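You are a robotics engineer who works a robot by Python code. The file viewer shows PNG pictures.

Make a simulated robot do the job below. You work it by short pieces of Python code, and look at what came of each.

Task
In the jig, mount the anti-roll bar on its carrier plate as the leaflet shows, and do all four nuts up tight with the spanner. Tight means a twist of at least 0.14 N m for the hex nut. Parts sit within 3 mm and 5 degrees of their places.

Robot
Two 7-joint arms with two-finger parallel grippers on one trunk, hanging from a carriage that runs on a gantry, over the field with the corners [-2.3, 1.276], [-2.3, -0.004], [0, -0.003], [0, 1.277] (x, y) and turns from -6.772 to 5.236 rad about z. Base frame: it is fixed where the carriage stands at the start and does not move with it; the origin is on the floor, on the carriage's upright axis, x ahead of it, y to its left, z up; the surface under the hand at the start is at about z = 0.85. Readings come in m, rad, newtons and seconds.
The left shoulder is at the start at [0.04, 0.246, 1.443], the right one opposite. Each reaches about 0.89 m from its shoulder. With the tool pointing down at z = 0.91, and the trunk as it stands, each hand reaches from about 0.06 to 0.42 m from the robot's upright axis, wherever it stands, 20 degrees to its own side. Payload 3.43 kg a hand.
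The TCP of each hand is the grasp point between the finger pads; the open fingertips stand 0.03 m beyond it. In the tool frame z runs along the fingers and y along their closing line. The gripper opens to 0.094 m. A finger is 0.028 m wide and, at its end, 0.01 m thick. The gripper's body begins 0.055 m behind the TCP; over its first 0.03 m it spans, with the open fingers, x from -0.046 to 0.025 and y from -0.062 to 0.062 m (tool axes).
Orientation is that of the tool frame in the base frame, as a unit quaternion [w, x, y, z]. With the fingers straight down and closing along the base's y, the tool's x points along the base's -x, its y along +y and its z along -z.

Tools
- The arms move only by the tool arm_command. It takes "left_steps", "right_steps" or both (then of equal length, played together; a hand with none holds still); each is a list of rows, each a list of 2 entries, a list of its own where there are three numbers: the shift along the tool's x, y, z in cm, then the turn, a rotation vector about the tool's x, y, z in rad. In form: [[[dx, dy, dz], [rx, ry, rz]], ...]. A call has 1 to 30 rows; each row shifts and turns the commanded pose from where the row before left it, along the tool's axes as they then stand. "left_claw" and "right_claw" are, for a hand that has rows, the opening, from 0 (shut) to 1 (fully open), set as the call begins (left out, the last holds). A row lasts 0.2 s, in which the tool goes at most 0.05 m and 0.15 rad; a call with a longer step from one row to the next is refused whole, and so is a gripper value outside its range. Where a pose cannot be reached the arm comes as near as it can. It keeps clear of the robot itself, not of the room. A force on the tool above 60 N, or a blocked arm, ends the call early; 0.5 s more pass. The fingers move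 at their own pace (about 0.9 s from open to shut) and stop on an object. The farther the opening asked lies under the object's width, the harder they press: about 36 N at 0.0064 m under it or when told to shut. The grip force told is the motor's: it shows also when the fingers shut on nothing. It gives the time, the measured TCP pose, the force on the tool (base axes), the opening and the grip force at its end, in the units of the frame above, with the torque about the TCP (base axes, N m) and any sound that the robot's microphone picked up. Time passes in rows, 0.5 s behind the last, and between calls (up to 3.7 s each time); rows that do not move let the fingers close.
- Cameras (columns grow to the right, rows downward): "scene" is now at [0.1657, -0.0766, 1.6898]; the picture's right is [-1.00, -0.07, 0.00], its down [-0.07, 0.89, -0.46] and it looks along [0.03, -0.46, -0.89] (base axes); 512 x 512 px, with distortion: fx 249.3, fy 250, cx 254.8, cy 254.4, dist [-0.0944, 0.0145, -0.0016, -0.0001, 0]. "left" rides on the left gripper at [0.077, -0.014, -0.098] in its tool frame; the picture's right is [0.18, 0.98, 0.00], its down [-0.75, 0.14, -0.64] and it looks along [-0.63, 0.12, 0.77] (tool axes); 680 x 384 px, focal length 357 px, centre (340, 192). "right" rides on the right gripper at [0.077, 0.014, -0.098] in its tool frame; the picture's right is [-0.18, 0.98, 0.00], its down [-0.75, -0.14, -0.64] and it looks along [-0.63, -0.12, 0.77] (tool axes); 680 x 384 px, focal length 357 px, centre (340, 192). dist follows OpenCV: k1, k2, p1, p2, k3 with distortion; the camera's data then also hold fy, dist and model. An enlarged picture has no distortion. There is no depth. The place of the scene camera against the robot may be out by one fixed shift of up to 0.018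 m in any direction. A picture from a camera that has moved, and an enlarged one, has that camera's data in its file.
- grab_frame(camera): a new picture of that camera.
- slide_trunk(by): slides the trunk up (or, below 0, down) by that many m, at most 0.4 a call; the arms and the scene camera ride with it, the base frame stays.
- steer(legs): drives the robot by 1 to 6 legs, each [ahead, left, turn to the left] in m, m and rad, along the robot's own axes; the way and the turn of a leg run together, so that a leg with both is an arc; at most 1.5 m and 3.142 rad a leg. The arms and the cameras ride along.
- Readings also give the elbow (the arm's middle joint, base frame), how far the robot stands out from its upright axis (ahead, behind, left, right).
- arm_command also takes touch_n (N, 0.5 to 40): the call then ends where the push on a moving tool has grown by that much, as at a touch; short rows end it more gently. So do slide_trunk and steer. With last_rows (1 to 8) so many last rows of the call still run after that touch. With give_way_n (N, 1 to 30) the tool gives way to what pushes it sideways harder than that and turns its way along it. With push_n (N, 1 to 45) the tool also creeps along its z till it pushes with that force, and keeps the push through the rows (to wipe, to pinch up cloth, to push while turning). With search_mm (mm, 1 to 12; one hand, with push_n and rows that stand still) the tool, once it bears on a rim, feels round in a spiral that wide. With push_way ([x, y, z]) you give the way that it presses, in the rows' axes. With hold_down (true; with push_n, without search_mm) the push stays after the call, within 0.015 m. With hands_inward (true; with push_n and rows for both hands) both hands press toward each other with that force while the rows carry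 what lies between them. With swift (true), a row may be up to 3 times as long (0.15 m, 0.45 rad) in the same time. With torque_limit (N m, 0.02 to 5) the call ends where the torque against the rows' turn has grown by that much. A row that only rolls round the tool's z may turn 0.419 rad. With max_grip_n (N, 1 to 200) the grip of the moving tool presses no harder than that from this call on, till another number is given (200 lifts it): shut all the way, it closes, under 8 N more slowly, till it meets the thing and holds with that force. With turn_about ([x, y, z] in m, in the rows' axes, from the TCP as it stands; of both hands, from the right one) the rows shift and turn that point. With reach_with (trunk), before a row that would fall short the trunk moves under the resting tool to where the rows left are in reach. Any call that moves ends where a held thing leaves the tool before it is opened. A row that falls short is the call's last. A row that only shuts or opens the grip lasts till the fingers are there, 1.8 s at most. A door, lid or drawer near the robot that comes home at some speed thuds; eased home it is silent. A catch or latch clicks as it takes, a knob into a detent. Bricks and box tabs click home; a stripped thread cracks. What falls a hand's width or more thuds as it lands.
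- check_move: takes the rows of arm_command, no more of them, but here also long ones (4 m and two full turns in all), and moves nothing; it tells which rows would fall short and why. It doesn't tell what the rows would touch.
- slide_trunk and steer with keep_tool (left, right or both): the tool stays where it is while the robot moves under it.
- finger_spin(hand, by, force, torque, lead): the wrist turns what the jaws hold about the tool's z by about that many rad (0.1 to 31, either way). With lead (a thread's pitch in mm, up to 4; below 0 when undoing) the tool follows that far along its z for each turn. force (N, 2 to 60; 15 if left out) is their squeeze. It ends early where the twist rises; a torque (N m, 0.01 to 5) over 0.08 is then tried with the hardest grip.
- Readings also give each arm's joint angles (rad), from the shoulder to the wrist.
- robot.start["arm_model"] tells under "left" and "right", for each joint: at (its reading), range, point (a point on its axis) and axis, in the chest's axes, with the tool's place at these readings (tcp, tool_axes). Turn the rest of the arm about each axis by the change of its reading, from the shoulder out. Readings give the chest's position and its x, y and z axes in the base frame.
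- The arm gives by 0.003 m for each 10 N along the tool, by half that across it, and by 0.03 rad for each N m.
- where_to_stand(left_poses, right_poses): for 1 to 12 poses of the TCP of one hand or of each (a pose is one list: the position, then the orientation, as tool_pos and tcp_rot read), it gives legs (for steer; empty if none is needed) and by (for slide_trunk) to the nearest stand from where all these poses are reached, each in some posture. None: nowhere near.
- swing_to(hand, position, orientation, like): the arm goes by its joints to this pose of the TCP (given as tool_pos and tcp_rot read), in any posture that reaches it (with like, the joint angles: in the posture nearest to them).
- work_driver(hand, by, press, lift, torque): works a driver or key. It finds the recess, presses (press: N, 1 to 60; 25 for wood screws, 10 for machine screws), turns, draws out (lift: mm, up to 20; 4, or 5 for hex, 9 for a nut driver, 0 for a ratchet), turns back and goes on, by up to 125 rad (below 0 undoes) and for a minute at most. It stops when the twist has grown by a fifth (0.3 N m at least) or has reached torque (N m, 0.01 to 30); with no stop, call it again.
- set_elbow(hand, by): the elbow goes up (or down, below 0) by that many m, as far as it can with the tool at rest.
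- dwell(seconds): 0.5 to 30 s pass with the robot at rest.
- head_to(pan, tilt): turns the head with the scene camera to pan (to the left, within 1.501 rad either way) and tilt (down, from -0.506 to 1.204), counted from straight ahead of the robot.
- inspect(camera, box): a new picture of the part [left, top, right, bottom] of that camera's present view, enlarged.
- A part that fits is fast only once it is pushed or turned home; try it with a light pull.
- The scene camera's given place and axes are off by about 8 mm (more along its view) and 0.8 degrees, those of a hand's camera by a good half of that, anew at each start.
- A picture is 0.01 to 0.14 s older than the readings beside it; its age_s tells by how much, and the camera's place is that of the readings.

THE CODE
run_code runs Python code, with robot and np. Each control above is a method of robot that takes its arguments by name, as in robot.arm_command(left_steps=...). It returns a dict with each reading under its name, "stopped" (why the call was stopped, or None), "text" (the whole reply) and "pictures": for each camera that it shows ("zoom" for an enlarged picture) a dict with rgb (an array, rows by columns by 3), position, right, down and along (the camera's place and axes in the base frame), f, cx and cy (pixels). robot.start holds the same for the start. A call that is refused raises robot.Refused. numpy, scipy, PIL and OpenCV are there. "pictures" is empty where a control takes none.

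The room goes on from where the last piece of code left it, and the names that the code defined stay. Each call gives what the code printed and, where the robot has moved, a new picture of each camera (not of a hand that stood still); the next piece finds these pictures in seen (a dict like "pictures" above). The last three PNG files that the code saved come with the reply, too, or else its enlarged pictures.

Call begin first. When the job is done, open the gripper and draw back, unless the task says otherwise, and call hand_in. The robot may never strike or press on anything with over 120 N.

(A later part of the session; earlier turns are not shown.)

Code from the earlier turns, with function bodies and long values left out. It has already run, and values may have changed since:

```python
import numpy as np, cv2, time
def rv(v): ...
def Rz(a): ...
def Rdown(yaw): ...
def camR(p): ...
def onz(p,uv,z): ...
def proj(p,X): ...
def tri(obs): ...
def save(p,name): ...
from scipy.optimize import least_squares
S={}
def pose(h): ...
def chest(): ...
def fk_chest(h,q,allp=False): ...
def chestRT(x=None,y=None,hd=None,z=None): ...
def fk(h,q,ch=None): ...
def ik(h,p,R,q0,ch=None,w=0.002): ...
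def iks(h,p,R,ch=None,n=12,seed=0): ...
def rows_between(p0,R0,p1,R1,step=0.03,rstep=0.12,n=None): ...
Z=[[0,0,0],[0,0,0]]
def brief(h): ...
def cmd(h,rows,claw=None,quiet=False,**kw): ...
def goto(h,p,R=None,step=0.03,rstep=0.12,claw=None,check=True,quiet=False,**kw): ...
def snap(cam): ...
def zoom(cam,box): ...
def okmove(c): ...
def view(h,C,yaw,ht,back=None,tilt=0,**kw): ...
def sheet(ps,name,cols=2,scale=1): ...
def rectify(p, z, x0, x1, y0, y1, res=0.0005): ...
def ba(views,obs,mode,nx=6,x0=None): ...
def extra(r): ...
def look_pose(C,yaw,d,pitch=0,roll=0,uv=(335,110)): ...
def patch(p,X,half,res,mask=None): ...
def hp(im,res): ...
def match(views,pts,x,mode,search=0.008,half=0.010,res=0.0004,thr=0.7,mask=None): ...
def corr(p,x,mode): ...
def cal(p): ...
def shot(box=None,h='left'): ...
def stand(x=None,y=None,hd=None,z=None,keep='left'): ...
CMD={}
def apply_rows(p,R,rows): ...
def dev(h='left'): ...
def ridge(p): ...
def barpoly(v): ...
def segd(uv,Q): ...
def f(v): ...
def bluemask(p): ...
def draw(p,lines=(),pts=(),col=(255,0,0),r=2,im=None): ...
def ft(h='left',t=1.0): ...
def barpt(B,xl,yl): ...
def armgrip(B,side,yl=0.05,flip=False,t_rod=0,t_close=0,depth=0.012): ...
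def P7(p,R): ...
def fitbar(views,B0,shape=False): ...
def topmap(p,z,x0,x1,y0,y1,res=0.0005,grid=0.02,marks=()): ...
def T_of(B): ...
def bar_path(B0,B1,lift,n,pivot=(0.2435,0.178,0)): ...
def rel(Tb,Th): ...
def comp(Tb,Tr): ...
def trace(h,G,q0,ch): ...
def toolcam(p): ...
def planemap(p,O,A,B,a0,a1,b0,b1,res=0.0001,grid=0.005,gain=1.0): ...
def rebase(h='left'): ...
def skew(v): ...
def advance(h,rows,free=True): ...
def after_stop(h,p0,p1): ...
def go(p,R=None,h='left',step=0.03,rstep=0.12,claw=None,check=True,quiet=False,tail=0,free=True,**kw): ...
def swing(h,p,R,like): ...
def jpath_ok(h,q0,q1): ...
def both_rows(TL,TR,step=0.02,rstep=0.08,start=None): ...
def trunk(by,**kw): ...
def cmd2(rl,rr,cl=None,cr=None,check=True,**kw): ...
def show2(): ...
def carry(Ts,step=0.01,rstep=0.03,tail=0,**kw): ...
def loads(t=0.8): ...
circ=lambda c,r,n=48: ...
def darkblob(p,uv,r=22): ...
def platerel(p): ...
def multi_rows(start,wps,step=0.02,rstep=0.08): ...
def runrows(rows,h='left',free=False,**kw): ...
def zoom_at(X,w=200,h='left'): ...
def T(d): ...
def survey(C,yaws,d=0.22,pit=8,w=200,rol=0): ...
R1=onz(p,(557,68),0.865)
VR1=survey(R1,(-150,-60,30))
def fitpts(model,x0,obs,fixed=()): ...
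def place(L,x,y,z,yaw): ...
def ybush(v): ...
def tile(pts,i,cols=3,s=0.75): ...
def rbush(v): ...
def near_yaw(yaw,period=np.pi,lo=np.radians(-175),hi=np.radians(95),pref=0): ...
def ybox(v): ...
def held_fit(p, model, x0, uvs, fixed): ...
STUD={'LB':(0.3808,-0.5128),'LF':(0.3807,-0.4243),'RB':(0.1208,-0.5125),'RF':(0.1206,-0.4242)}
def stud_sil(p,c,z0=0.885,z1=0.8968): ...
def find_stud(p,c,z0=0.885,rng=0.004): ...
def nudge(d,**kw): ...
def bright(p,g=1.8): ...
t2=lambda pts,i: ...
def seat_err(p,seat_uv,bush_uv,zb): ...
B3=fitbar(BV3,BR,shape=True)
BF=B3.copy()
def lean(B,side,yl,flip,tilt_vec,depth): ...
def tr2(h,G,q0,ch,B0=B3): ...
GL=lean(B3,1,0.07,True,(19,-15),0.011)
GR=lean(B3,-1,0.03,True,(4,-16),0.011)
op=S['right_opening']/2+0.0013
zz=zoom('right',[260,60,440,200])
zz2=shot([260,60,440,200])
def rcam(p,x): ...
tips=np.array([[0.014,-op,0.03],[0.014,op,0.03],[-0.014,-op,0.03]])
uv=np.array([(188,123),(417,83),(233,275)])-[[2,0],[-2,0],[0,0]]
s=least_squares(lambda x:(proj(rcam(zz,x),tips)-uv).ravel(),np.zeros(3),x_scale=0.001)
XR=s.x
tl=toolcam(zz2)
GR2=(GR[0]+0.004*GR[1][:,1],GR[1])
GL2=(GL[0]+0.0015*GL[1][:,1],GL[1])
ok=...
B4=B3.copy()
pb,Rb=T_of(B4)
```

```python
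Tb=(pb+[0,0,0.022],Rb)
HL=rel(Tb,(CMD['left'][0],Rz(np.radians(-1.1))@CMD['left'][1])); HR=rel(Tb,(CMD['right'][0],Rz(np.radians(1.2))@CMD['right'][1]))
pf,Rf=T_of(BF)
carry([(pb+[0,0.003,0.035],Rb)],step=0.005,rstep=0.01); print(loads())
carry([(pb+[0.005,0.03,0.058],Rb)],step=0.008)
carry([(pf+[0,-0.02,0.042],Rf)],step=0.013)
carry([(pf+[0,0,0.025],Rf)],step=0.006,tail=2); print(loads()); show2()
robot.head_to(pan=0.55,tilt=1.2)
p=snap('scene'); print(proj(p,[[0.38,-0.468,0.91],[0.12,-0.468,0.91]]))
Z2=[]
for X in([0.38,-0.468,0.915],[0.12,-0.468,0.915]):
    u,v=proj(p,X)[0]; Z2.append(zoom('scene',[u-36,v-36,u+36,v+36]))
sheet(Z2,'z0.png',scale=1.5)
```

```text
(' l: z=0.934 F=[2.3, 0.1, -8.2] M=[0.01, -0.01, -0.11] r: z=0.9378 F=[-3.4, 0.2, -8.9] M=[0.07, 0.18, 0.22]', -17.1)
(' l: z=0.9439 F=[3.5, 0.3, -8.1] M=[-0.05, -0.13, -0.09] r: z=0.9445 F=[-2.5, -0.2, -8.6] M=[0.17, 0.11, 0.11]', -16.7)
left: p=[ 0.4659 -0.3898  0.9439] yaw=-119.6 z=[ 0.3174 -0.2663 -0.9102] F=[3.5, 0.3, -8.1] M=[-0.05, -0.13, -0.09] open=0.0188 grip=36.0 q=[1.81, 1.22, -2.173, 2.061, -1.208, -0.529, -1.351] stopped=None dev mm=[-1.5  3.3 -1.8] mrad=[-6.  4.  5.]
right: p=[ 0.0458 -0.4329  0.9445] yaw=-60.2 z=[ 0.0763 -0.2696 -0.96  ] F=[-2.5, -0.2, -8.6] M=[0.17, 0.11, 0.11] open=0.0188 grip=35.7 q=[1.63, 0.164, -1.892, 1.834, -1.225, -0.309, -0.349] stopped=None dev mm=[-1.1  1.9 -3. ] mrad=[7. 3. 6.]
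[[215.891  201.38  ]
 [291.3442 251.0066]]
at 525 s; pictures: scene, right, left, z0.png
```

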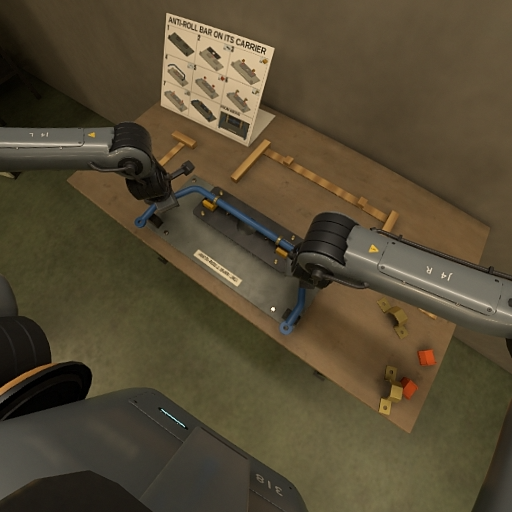

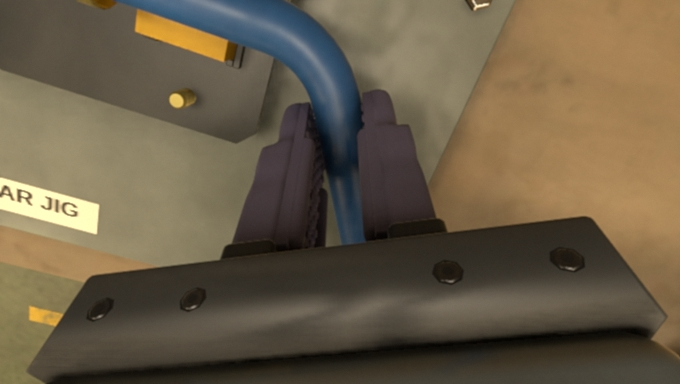

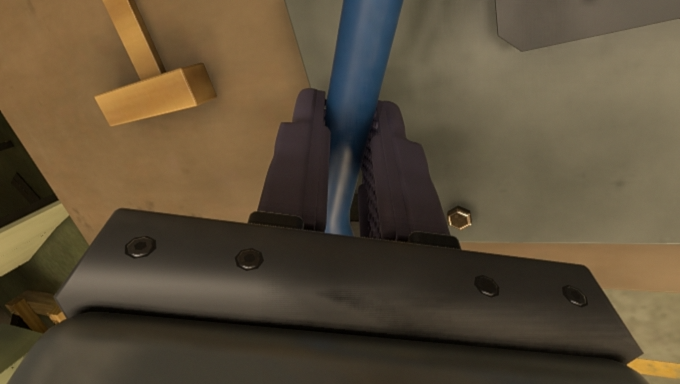

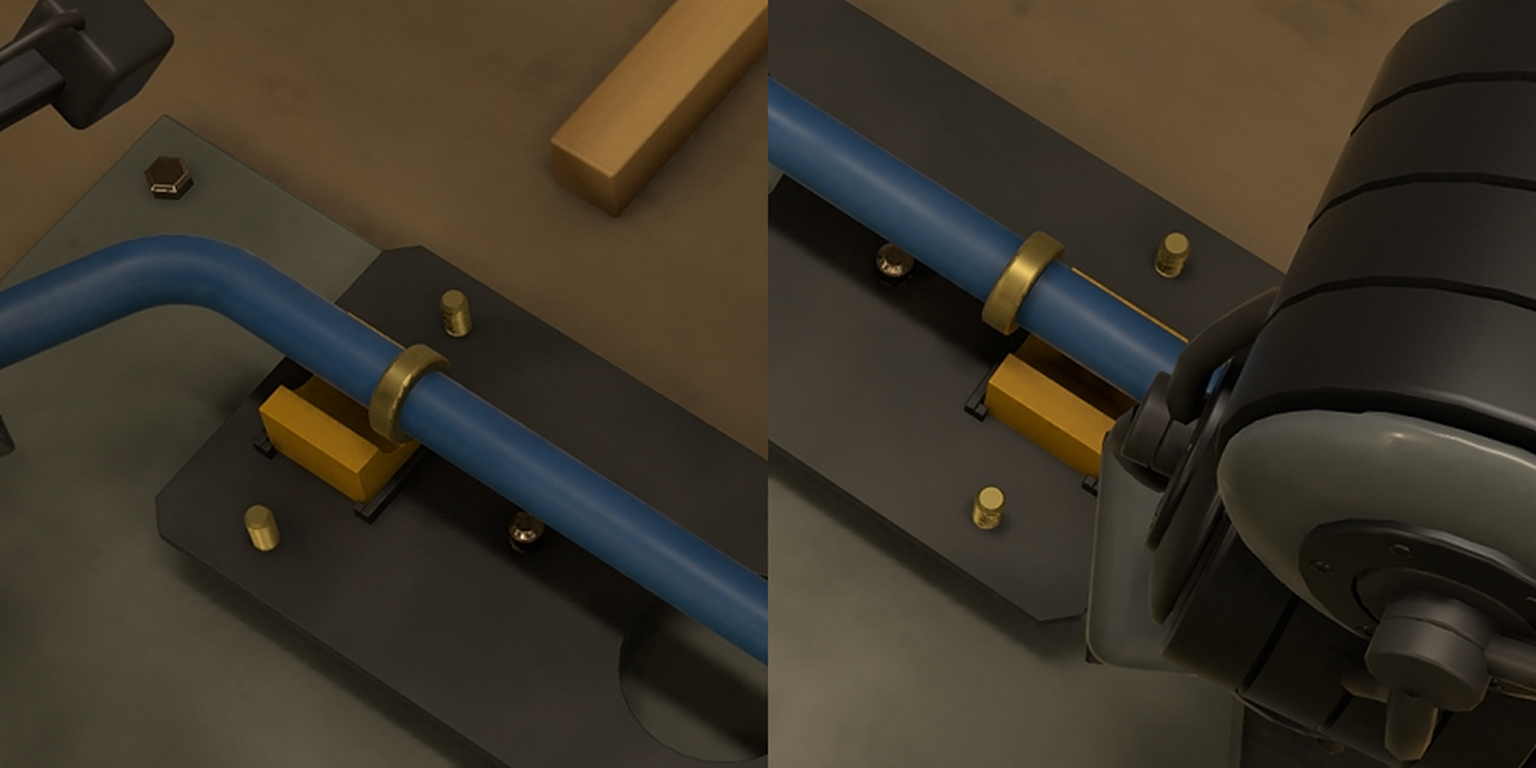

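```python
def local_fix(p,pairs):
    d=np.mean([np.array(X)-onz(p,uv,X[2]) for X,uv in pairs],0); q=dict(p); q['position']=np.array(p['position'])+d
    print('  fix',d,[ (np.array(X)-onz(q,uv,X[2]))[:2].round(4) for X,uv in pairs]); return q
S3=lambda n:(STUD[n][0],STUD[n][1],0.8968)
qL_=local_fix(Z2[0],[(S3('LB'),np.array((454,299))/1.5),(S3('LF'),np.array((259,514))/1.5)])
qR_=local_fix(Z2[1],[(S3('RB'),np.array((407,242))/1.5),(S3('RF'),np.array((223,497))/1.5)])
a=onz(qL_,np.array((408,393))/1.5,0.9265); b=onz(qR_,np.array((255,282))/1.5,0.9265); print(a,b,(a+b)/2,np.linalg.norm(a-b))
```

```text
fix [-0.0155 -0.0018  0.    ] [array([-0.0006, -0.0009]), array([0.0006, 0.0009])]
  fix [-0.019   0.0013  0.    ] [array([-0.0006, -0.0006]), array([0.0006, 0.0006])]
[ 0.356  -0.4672  0.9265] [ 0.1416 -0.466   0.9265] [ 0.2488 -0.4666  0.9265] 0.21436011546939798
at 525 s; pictures: none, as the robot has not moved
```

```python
pf2=pf+[0.0019,-0.0018,0]
carry([(pf2+[0,0,0.014],Rf)],step=0.002,tail=2); print(loads())
p=snap('scene'); Z2=[]
for X in([0.395,-0.468,0.915],[0.14,-0.468,0.915]):
    u,v=proj(p,X)[0]; Z2.append(zoom('scene',[u-30,v-30,u+30,v+30]))
sheet(Z2,'z0.png',scale=1.5)
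```

```text
(' l: z=0.9317 F=[4.6, -0.1, -8.9] M=[0.05, -0.01, -0.12] r: z=0.9351 F=[-5.0, 0.7, -7.9] M=[0.28, 0.13, 0.25]', -16.8)
at 528 s; pictures: scene, right, left, z0.png
```

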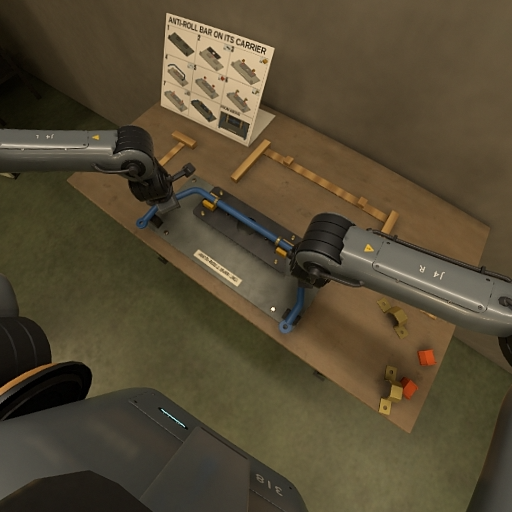

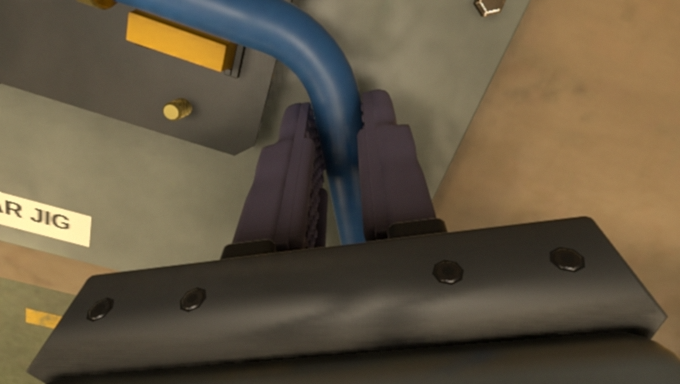

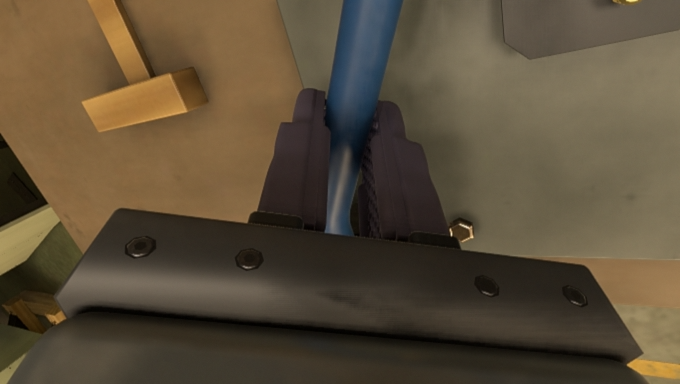

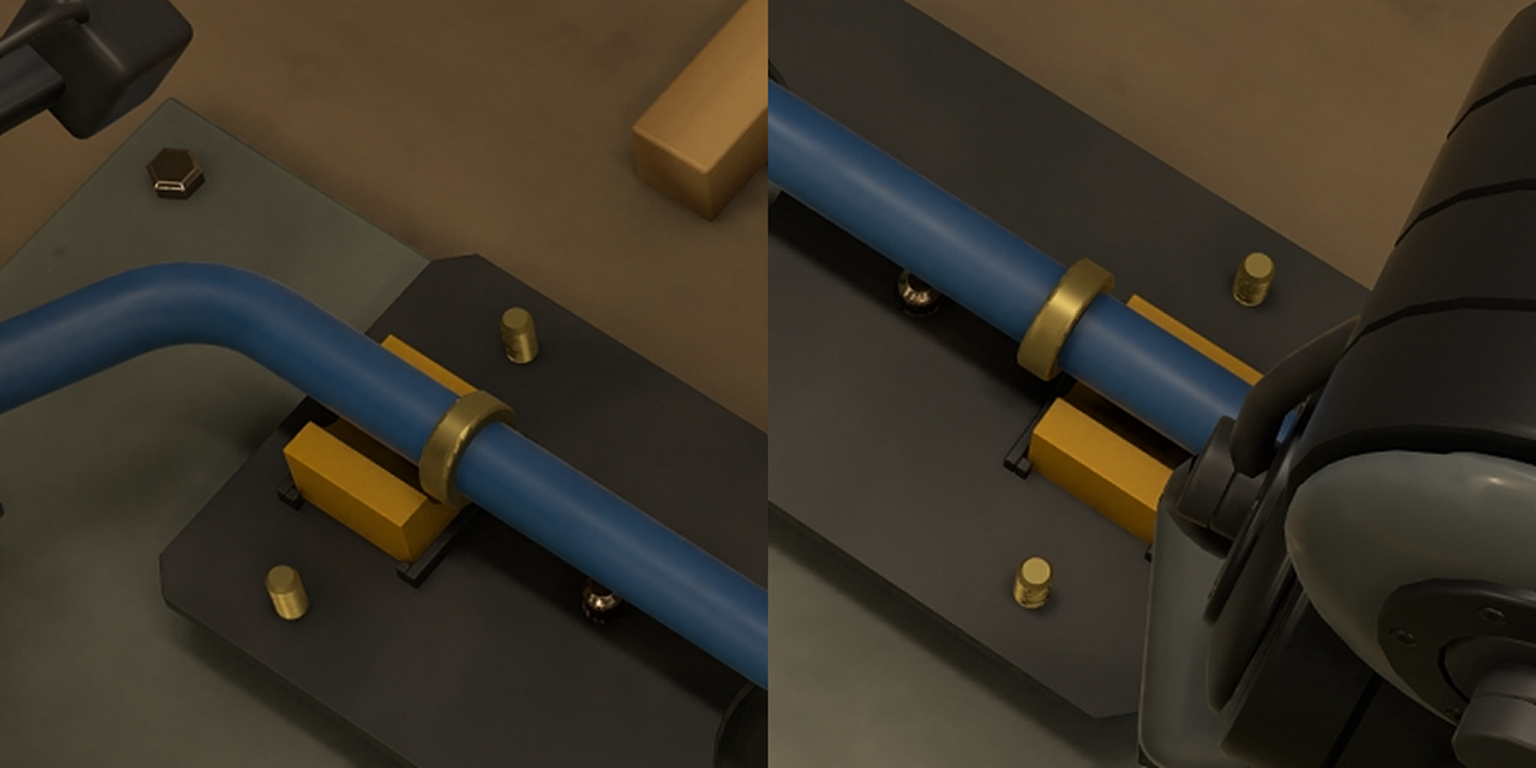

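```python
qL_=local_fix(Z2[0],[(S3('LB'),np.array((516,319))/1.5),(S3('LF'),np.array((283,578))/1.5)])
qR_=local_fix(Z2[1],[(S3('RB'),np.array((1258-768,265))/1.5),(S3('RF'),np.array((1036-768,571))/1.5)])
zb=0.9160
a=onz(qL_,np.array((467,447))/1.5,zb); b=onz(qR_,np.array((1066-768,319))/1.5,zb); print(a,b,(a+b)/2,np.linalg.norm(a-b))
d=np.array([0.2507,-0.4684,0])-(a+b)/2; d[2]=0; print(d)
if np.abs(d).max()<0.003:
    pf2=pf2+0.8*d
    for dz in (0.011,0.008,0.006,0.004,0.002,0.0,-0.002,-0.004):
        carry([(pf2+[0,0,dz],Rf)],step=0.001,check=False); s,tot=loads(0.6); print(dz,s,round(tot,1))
        if tot>-3: break
```

```text
fix [-0.0154 -0.0022 -0.    ] [array([-0.0008, -0.0008]), array([0.0008, 0.0008])]
  fix [-0.0188  0.0012 -0.    ] [array([-0.0005, -0.0006]), array([0.0005, 0.0006])]
[ 0.3581 -0.4694  0.916 ] [ 0.1442 -0.4683  0.916 ] [ 0.2511 -0.4688  0.916 ] 0.21383353898529434
[-0.0004  0.0004  0.    ]
0.011  l: z=0.9292 F=[5.1, -0.1, -8.2] M=[0.3, -0.06, -0.03] r: z=0.9319 F=[-4.4, 0.2, -4.8] M=[0.29, 0.13, 0.31] -13.0
0.008  l: z=0.9282 F=[1.9, -0.4, -9.3] M=[0.37, -0.26, -0.1] r: z=0.9287 F=[-3.4, -1.3, -3.5] M=[0.23, 0.09, 0.28] -12.8
0.006  l: z=0.9246 F=[2.8, 0.7, -8.7] M=[0.35, -0.13, -0.18] r: z=0.9286 F=[-3.1, -0.1, -3.8] M=[0.19, 0.14, 0.32] -12.5
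0.004  l: z=0.9236 F=[5.7, 1.4, -6.9] M=[0.35, -0.22, -0.27] r: z=0.9271 F=[-6.2, 1.8, 0.0] M=[0.15, 0.18, 0.27] -6.9
0.002  l: z=0.9235 F=[3.1, 2.6, 0.1] M=[0.33, -0.15, -0.3] r: z=0.927 F=[-5.8, 3.8, 7.8] M=[0.07, 0.13, 0.28] 7.9
at 535 s; pictures: scene, right, left
```

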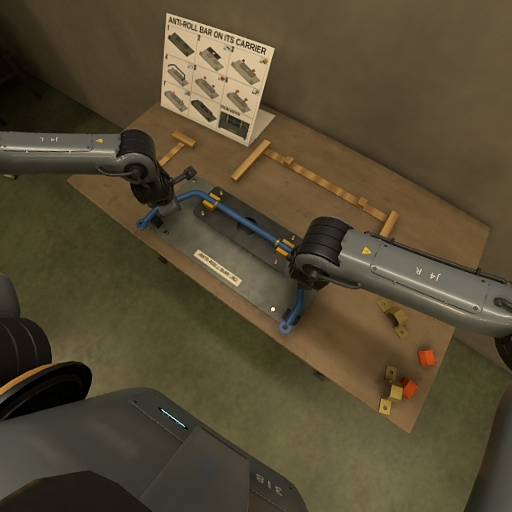

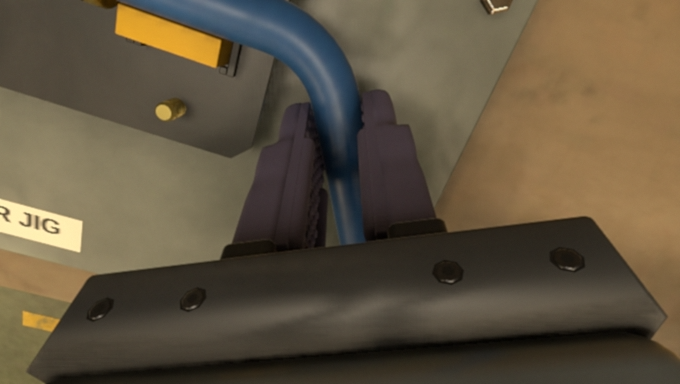

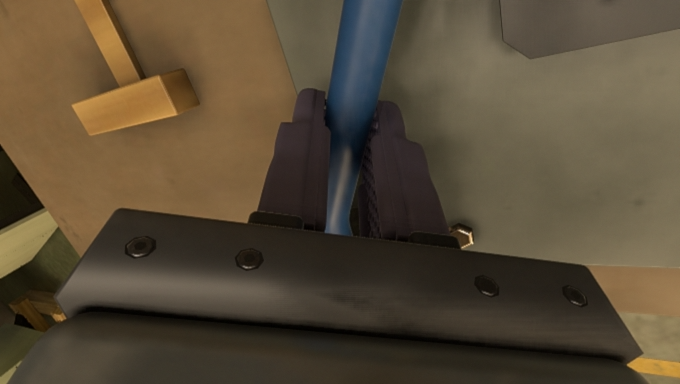

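```python
p=snap('scene'); Z2=[]
for X in([0.392,-0.468,0.905],[0.145,-0.468,0.905]):
    u,v=proj(p,X)[0]; Z2.append(zoom('scene',[u-22,v-22,u+22,v+22]))
sheet([bright(z,1.3) for z in Z2],'z0.png',scale=1.5)
save(bright(zoom('right',[70,0,290,124]),1.3),'z1.png')
```

```text
at 535 s; pictures: z0.png, z1.png
```

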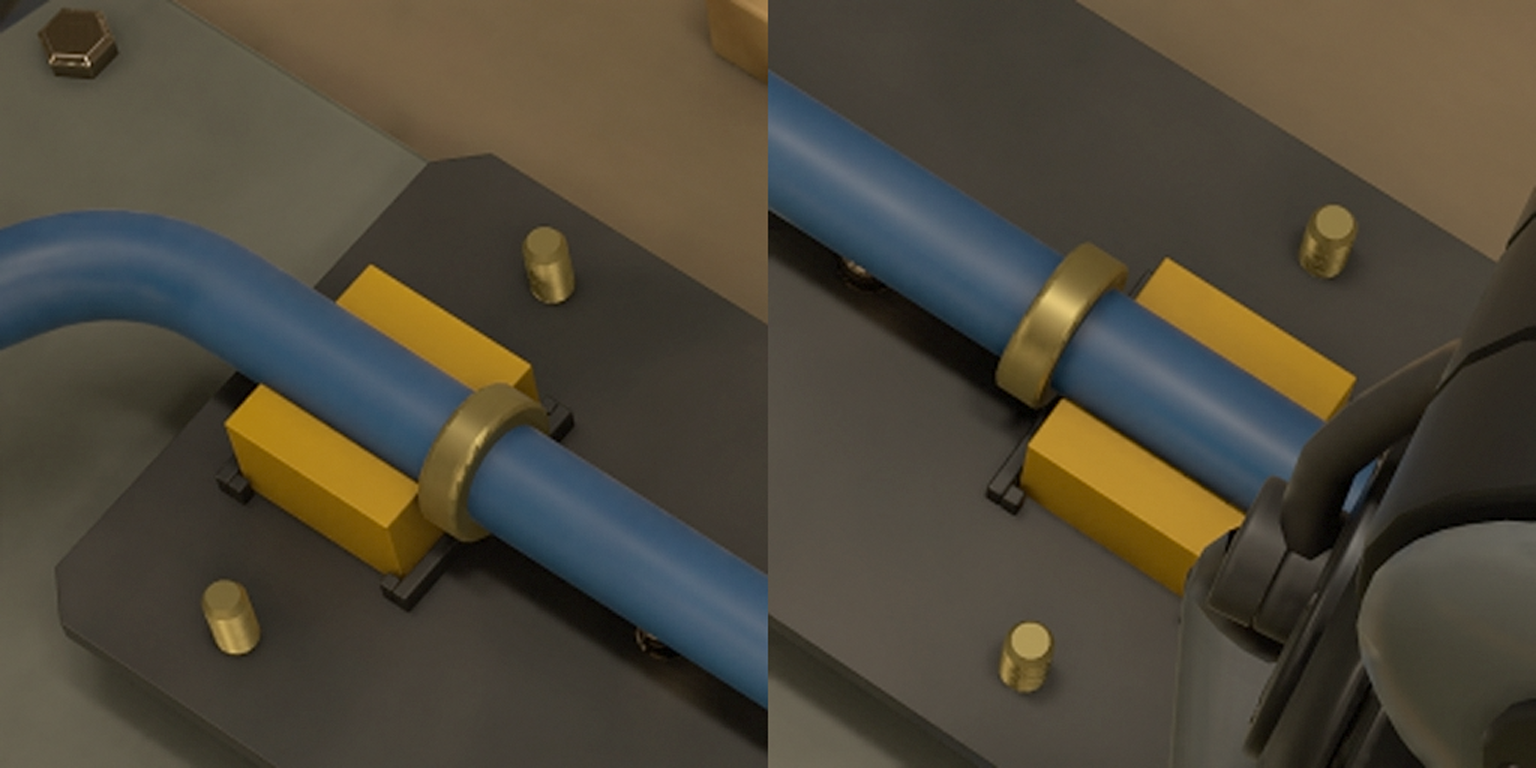

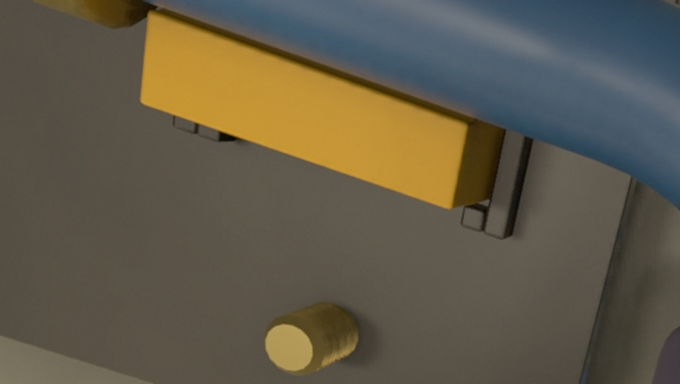

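```python
carry([(pf2+[0,0,0.003],Rf)],step=0.001,check=False); print(loads(0.6))
cmd2([Z]*5,[Z]*5,0.36,0.36); show2()
cmd2([[[0,0,-0.8],[0,0,0]]]*5,[[[0,0,-0.8],[0,0,0]]]*5)
cmd2([[[0,0,-2],[0,0,0]]]*3,[[[0,0,-2],[0,0,0]]]*3); show2()
rebase('left'); rebase('right')
go([-0.42,-0.45,1.09],Rdown(np.radians(-80))@rv([0,0.3,0]),h='right',step=0.04)
print(S['right_elbow'],S['stands out'])
```

```text
(' l: z=0.9235 F=[4.5, 2.3, -2.7] M=[0.29, -0.21, -0.31] r: z=0.927 F=[-6.6, 3.2, 5.9] M=[0.15, 0.14, 0.31]', 3.2)
left: p=[ 0.4679 -0.3933  0.9222] yaw=-119.7 z=[ 0.3146 -0.2592 -0.9131] F=[0.1, 0.4, -0.7] M=[0.02, 0.0, 0.03] open=0.0335 grip=0.0 q=[1.738, 1.208, -2.159, 2.019, -1.15, -0.55, -1.391] stopped=None dev mm=[-1.1  1.2 -1.5] mrad=[2. 6. 3.]
right: p=[ 0.0502 -0.4349  0.9221] yaw=-60.2 z=[ 0.0783 -0.2844 -0.9555] F=[0.3, 0.1, -0.7] M=[0.02, 0.01, 0.0] open=0.0341 grip=0.1 q=[1.588, 0.147, -1.922, 1.796, -1.189, -0.354, -0.368] stopped=None dev mm=[ 1.8  1.3 -3.4] mrad=[-8. -0.  3.]
left: p=[ 0.4366 -0.3664  1.0154] yaw=-119.8 z=[ 0.3129 -0.2607 -0.9133] F=[-0.2, 1.0, -0.5] M=[-0.01, 0.0, 0.01] open=0.0335 grip=0.1 q=[1.957, 1.236, -2.098, 2.253, -1.461, -0.415, -1.155] stopped=None dev mm=[-0.4  1.9  0.6] mrad=[2. 7. 0.]
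right: p=[ 0.0411 -0.4066  1.0193] yaw=-60.2 z=[ 0.0783 -0.2844 -0.9555] F=[-0.2, -0.1, -0.4] M=[0.01, 0.01, 0.01] open=0.0341 grip=0.0 q=[1.848, 0.162, -1.88, 2.011, -1.239, -0.159, -0.166] stopped=None dev mm=[ 0.4  2.  -2. ] mrad=[-8. -0.  3.]
right: p=[-0.4194 -0.4495  1.0894] yaw=-80.1 z=[ 0.0571 -0.2829 -0.9575] F=[0.3, -0.8, 0.1] M=[0.0, -0.01, -0.02] open=0.0341 grip=0.2 q=[2.105, 1.529, -1.909, 2.073, -1.466, -0.01, -1.119] stopped=None dev mm=[0.4 0.2 0.2] mrad=[ 5. -4.  2.]
[-0.5737, -0.1287, 1.2974] [0.481, 0.094, 0.634, 0.653]
at 543 s; pictures: scene, right, left
```

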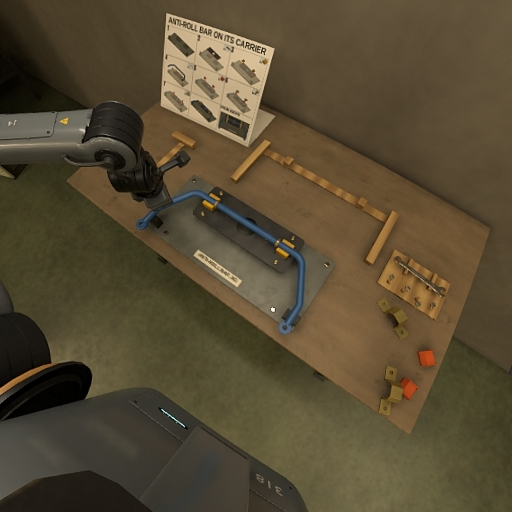

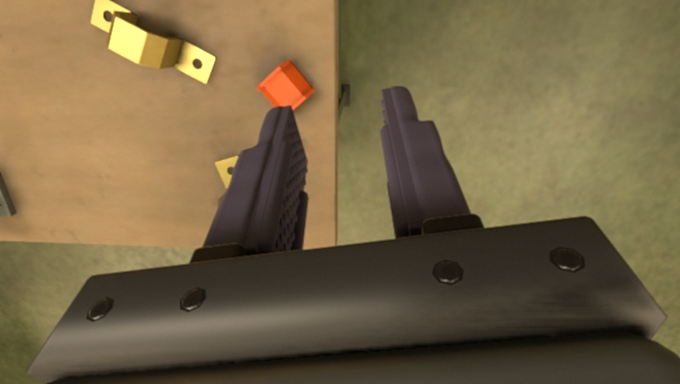

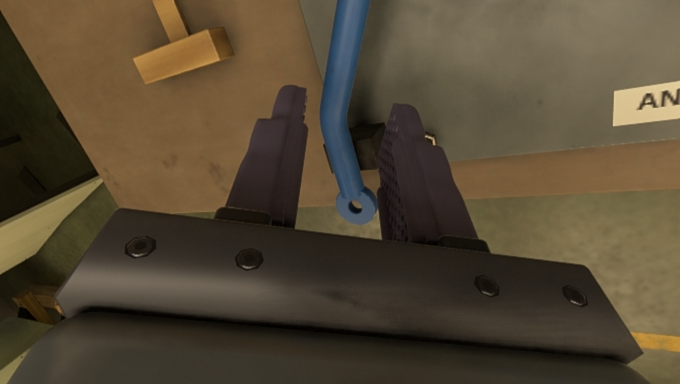

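```python
go([0.42,-0.45,1.03],Rdown(np.radians(-120)),step=0.03,claw=1,quiet=True)
BV4=[];ZZ=[]
for C,yaw,d,pit in [([0.375,-0.468,0.904],-90,0.22,12),([0.39,-0.468,0.904],0,0.24,-15),([0.375,-0.468,0.904],85,0.24,-10),([0.125,-0.468,0.904],85,0.24,-10),([0.125,-0.468,0.904],-90,0.22,12),([0.11,-0.468,0.904],-170,0.24,-15)]:
    p_,R_=look_pose(C,yaw,d,pit,0,uv=(335,125))
    try:
        go(p_,R_,step=0.04,rstep=0.14,tail=1,quiet=True); BV4.append(shot()); ZZ.append(zoom_at(C,200))
    except RuntimeError as e: print(yaw,str(e)[:120])
B5=fitbar(BV4,BF)
sheet([bright(z,1.3) for z in ZZ],'z0.png',cols=2)
```

```text
bar fit [ 0.2504 -0.4691  0.9051 -0.0179  0.0026  0.0043] 0.7064548032946395
at 561 s; pictures: scene, left, z0.png
```

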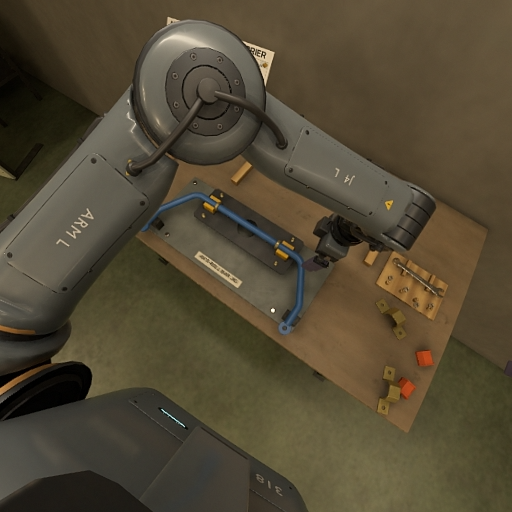

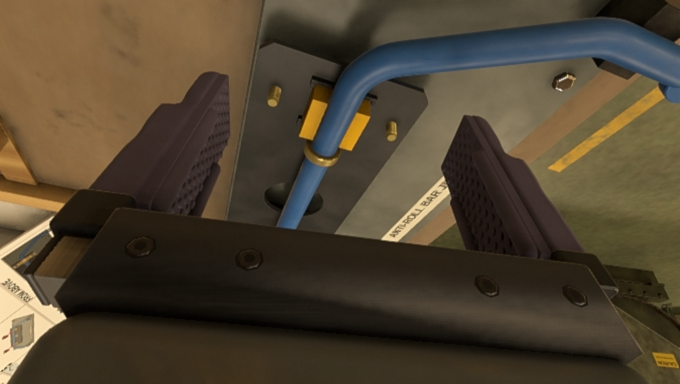

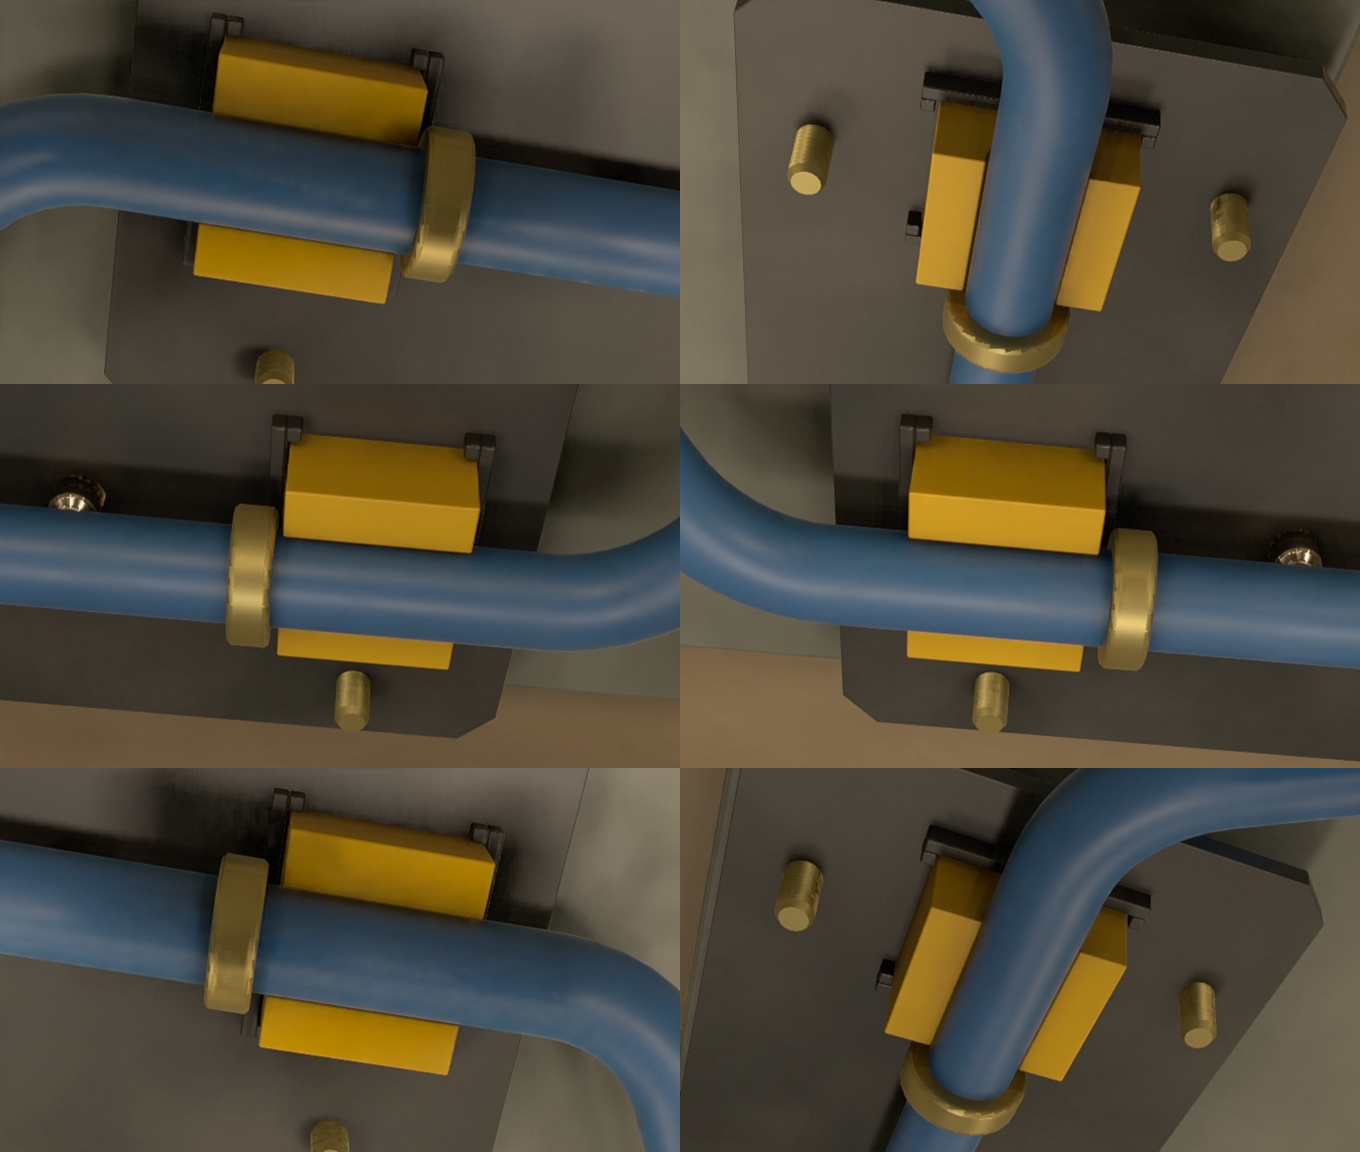

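```python
def rbush(v): # x,y,z0,yaw, L, W, flange: side half-width, side height, top half-width, top height
    L,W,fs,hs,ft_,ht=v[4:10]
    return place([[sx*L/2,sy*a,z] for sx in(-1,1) for sy in(-1,1) for a,z in((W/2,0),(fs,hs),(ft_,ht))],*v[:4])
t14=lambda pts,i: tile(pts,i,cols=2,s=1.4)
oR=[(VR1[0],t14([(379,166),(386,357),(679,163),(668,353),(380,67),(672,63),(390,383),(657,380),(384,57),(660,54)],0)),
    (VR1[1],t14([(1308,145),(1607,143),(1293,169),(1626,167),(1358,196),(1565,194),(1368,466),(1554,463),(1305,424),(1612,421)],1)),
    (VR1[2],t14([(309,642),(582,640),(298,655),(588,651),(294,755),(595,752),(307,943),(589,940),(314,965),(581,962)],2))]
xR,e=fitpts(rbush,[R1[0],R1[1],0.85,np.radians(-50),0.036,0.04,0.022,0.01,0.013,0.022],oR,fixed=(2,)); print(xR,np.degrees(xR[3]),e)
def rlines(v):
    L,W,fs,hs,ft_,ht=v[4:10]; prof=[(-W/2,0),(-fs,hs),(-ft_,ht),(ft_,ht),(fs,hs),(W/2,0),(-W/2,0)]
    return [place([[sx*L/2,a,z] for a,z in prof],*v[:4]) for sx in(-1,1)]
go([0.10,-0.48,1.04],Rdown(np.radians(-100)),step=0.04,quiet=True)
robot.head_to(pan=0.1,tilt=1.15)
stand(x=-0.47,y=0,hd=-90,z=1.30,keep=None); rebase('left'); rebase('right')
VR2=survey([-0.335,-0.355,0.865],(-150,-60,30),w=260)
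sheet(VR2,'z0.png',cols=2)
```

```text
[-0.3533 -0.4472  0.85   -0.8686  0.0363  0.0406  0.0215  0.0094  0.0126  0.0211] -49.765115292746756 0.9641487873785568
stand [-0.4699, -0.0018, -1.577] [-0.4658, -0.0004, 1.2971]
at 577 s; pictures: scene, right, left, z0.png
```

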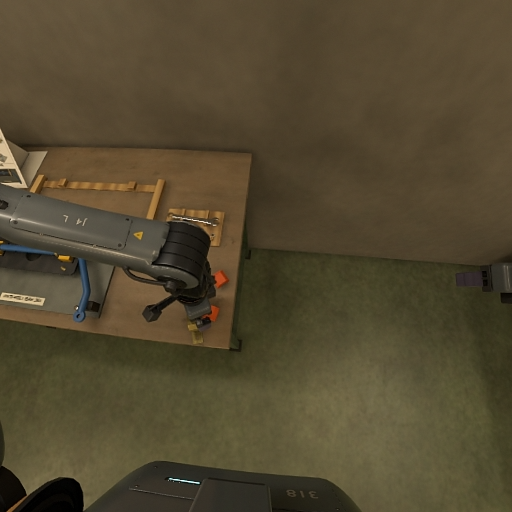

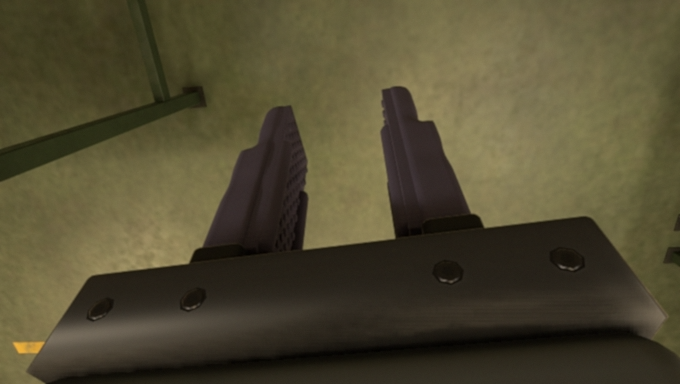

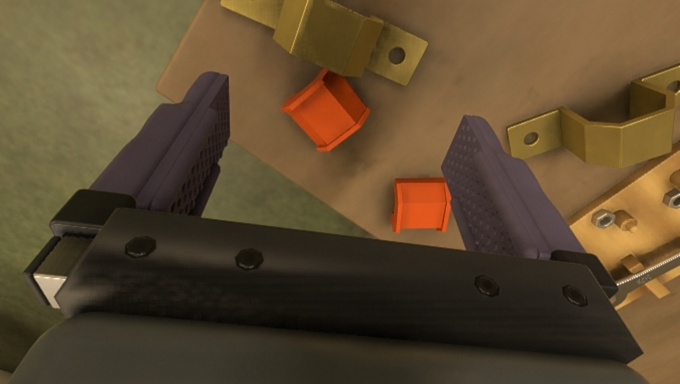

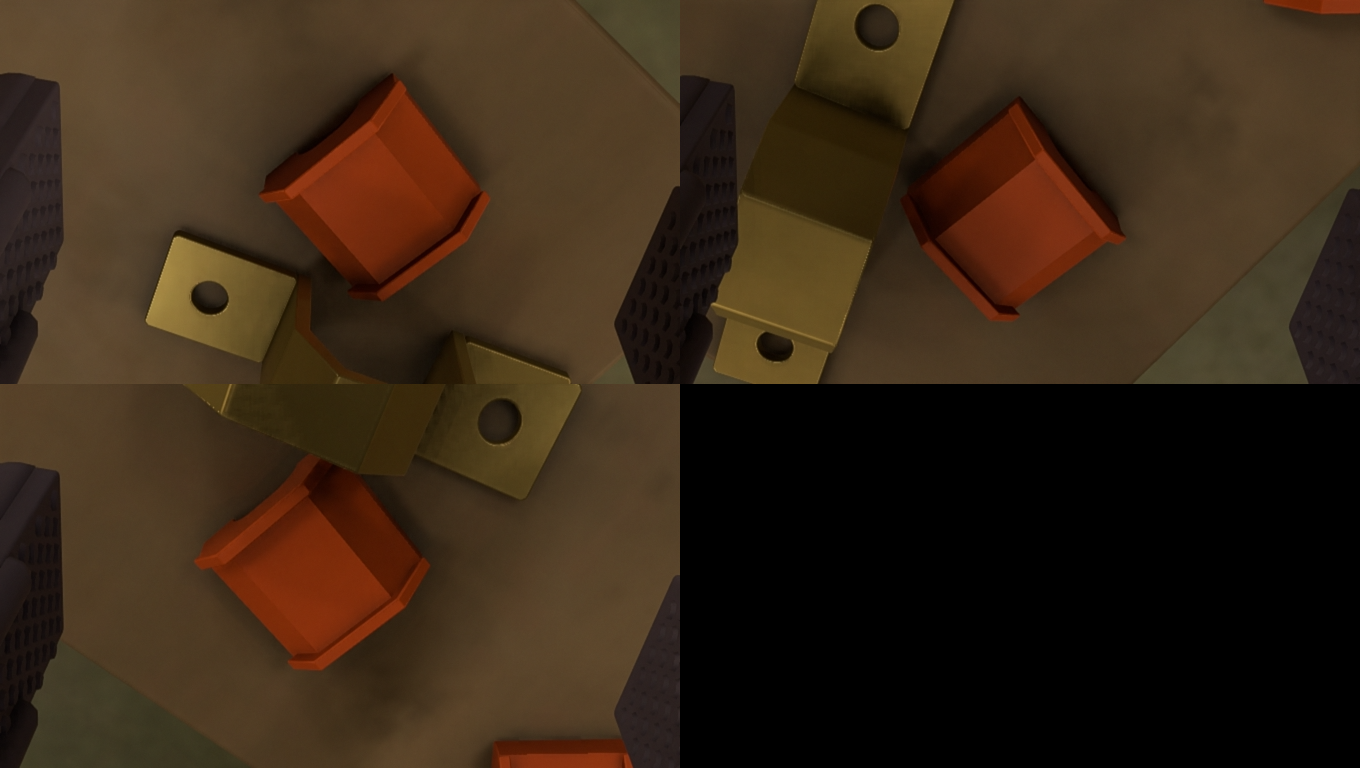

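```python
oR2=[(VR2[0],t2([(261,193),(399,79),(376,123),(394,73),(490,199),(467,243),(380,300)],0)),
     (VR2[1],t2([(1019,97),(1124,239),(901,202),(919,246),(993,320)],1)),
     (VR2[2],t2([(195,561),(429,564),(404,606),(318,670)],2))]
best=None
for y0 in np.arange(0,180,30):
    x_,e=fitpts(rbush,np.r_[-0.338,-0.352,0.85,np.radians(y0),xR[4:]],oR2,fixed=(2,4,5,6,7,8,9))
    if best is None or e<best[1]: best=(x_,e)
xR2=best[0]; print(xR2,np.degrees(xR2[3]),best[1])
print('hole far',tri([(VR2[0],(209,298)),(VR2[1],(197,27)),(VR2[2],(499,37))]),'hole near',onz(VR2[1],(95,345),0.8525))
print('foot corners',tri([(VR2[0],(176,236)),(VR2[2],(524,115))]),tri([(VR2[0],(146,321)),(VR2[2],(580,4))]))
print('wall foot',tri([(VR2[0],(297,280)),(VR2[1],(230,128)),(VR2[2],(415,70))]))
print('top',tri([(VR2[1],(191,241)),(VR2[2],(357,87))]),tri([(VR2[1],(153,351)),(VR2[2],(221,29))]))
p=shot(); save(topmap(p,0.86,-0.40,-0.24,-0.48,-0.27,0.0003,0.01,marks=rlines(xR2)+rlines(xR)),'z0.png')
```

```text
[-0.3385 -0.3475  0.85    1.3747  0.0363  0.0406  0.0215  0.0094  0.0126  0.0211] 78.76496092322351 1.1160682640618254
hole far (array([-0.2873, -0.3613,  0.854 ]), [0.000368812072993921, 0.0005290364786827762, 0.0006000402266504798]) hole near [-0.3141 -0.2763  0.8525]
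foot corners (array([-0.2958, -0.3781,  0.8537]), [0.0006870281900543642, 0.0006870281900543218]) (array([-0.2704, -0.3702,  0.8535]), [0.00043553441404185403, 0.00043553441404192277])
wall foot (array([-0.3059, -0.349 ,  0.8575]), [0.002508616515179492, 0.00044754216128331775, 0.002843416365112408])
top (array([-0.309 , -0.3361,  0.8946]), [0.0005893333400528101, 0.0005893333400527309]) (array([-0.317 , -0.3103,  0.8961]), [0.0009259150049191895, 0.0009259150049192417])
at 577 s; pictures: z0.png
```

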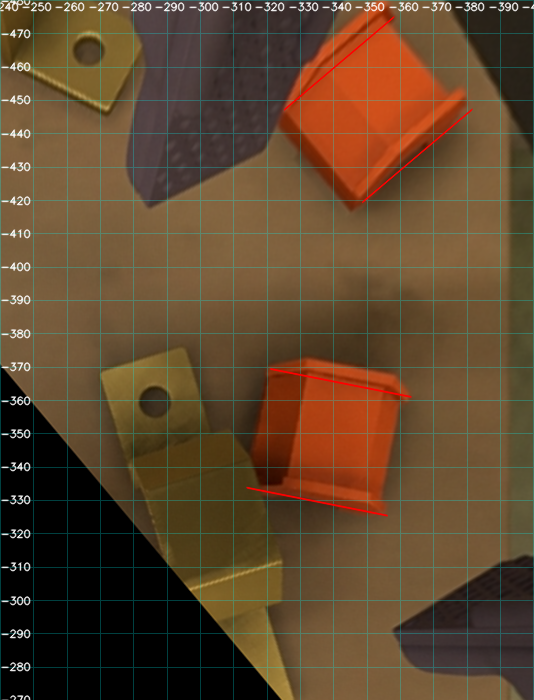

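```python
gy=xR[3]-np.pi/2; R_=Rdown(gy)
go([-0.33,-0.42,0.97],Rdown(np.radians(-50)),step=0.03,claw=0.54,quiet=True)
go([xR[0],xR[1],0.96],R_,step=0.03,quiet=True)
go([xR[0],xR[1],0.915],R_,step=0.015,tail=1)
z1=shot([220,30,460,165]); save(draw(z1,rlines(xR)),'z0.png')
```

```text
left: p=[-0.353  -0.4477  0.9147] yaw=-139.9 z=[ 0.0038  0.0014 -1.    ] F=[-0.9, 0.0, 0.1] M=[0.02, 0.01, -0.02] open=0.051 grip=0.1 q=[1.778, 0.335, -2.227, 1.798, -0.965, 0.07, -1.023] stopped=None dev mm=[ 0.2 -0.4 -0.2] mrad=[ 1. -3. -2.]
at 585 s; pictures: scene, left, z0.png
```

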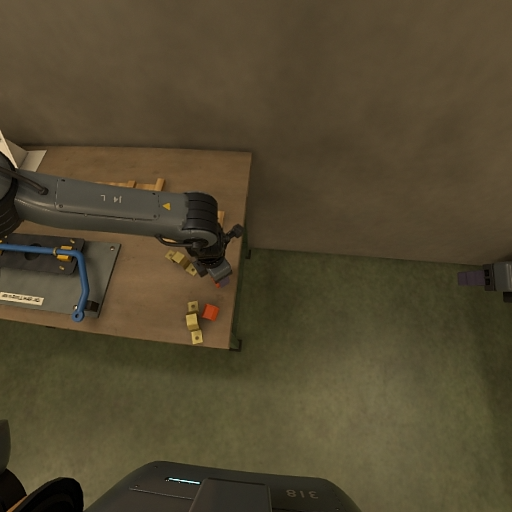

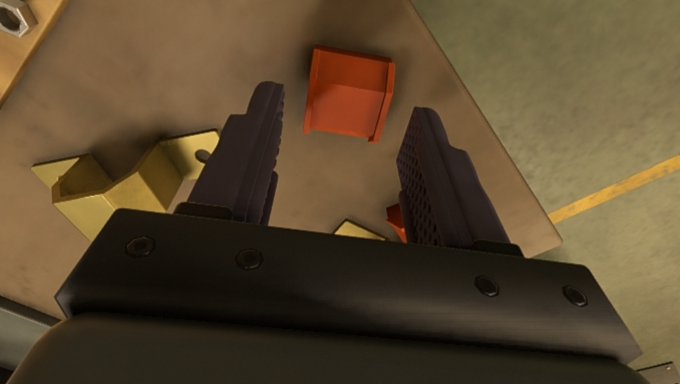

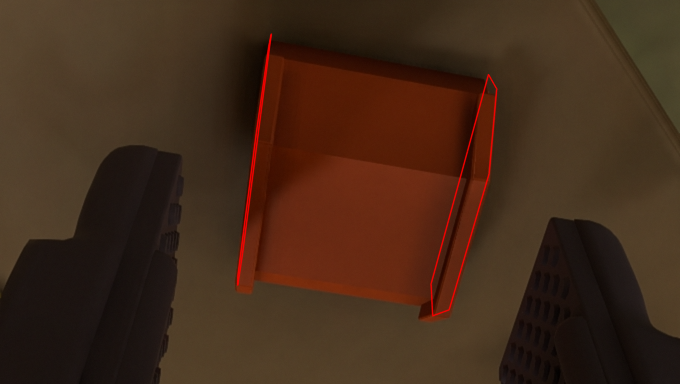

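```python
c=np.array([xR[0],xR[1],0.8945])-0.0008*R_[:,0]
r=go(c,step=0.004,touch_n=4)
cmd('left',[Z]*7,claw=0,max_grip_n=15); zg=shot()['toolbest'][0][2]; print(zg)
go(c+[0,0,0.01],step=0.004,quiet=True); go(c+[0,0,0.10],step=0.02,tail=1)
z1=shot([240,40,460,165]); save(bright(z1,1.4),'z0.png')
```

```text
left: p=[-0.3529 -0.4473  0.8956] yaw=-139.9 z=[ 0.0031  0.0033 -1.    ] F=[-0.9, -0.4, -0.5] M=[0.01, 0.02, 0.01] open=0.051 grip=0.0 q=[1.737, 0.323, -2.241, 1.765, -0.942, 0.047, -1.038] stopped=None dev mm=[-0.2 -0.5  0.9] mrad=[ 3. -2. -1.]
left: p=[-0.3527 -0.4473  0.8956] yaw=-139.9 z=[-0.0026  0.0012 -1.    ] F=[-0.6, 0.0, 0.0] M=[-0.02, -0.05, -0.04] open=0.0359 grip=12.7 q=[1.737, 0.33, -2.241, 1.77, -0.935, 0.044, -1.042] stopped=None
0.8958554794205518
left: p=[-0.3522 -0.4466  0.9943] yaw=-139.9 z=[-0.0026  0.0012 -1.    ] F=[-0.7, 0.1, -0.5] M=[0.03, -0.01, 0.0] open=0.0359 grip=12.2 q=[1.932, 0.391, -2.152, 1.897, -1.052, 0.185, -0.984] stopped=None dev mm=[ 0.4  0.1 -0.2] mrad=[ 1.  3. -1.]
at 591 s; pictures: scene, left, z0.png
```

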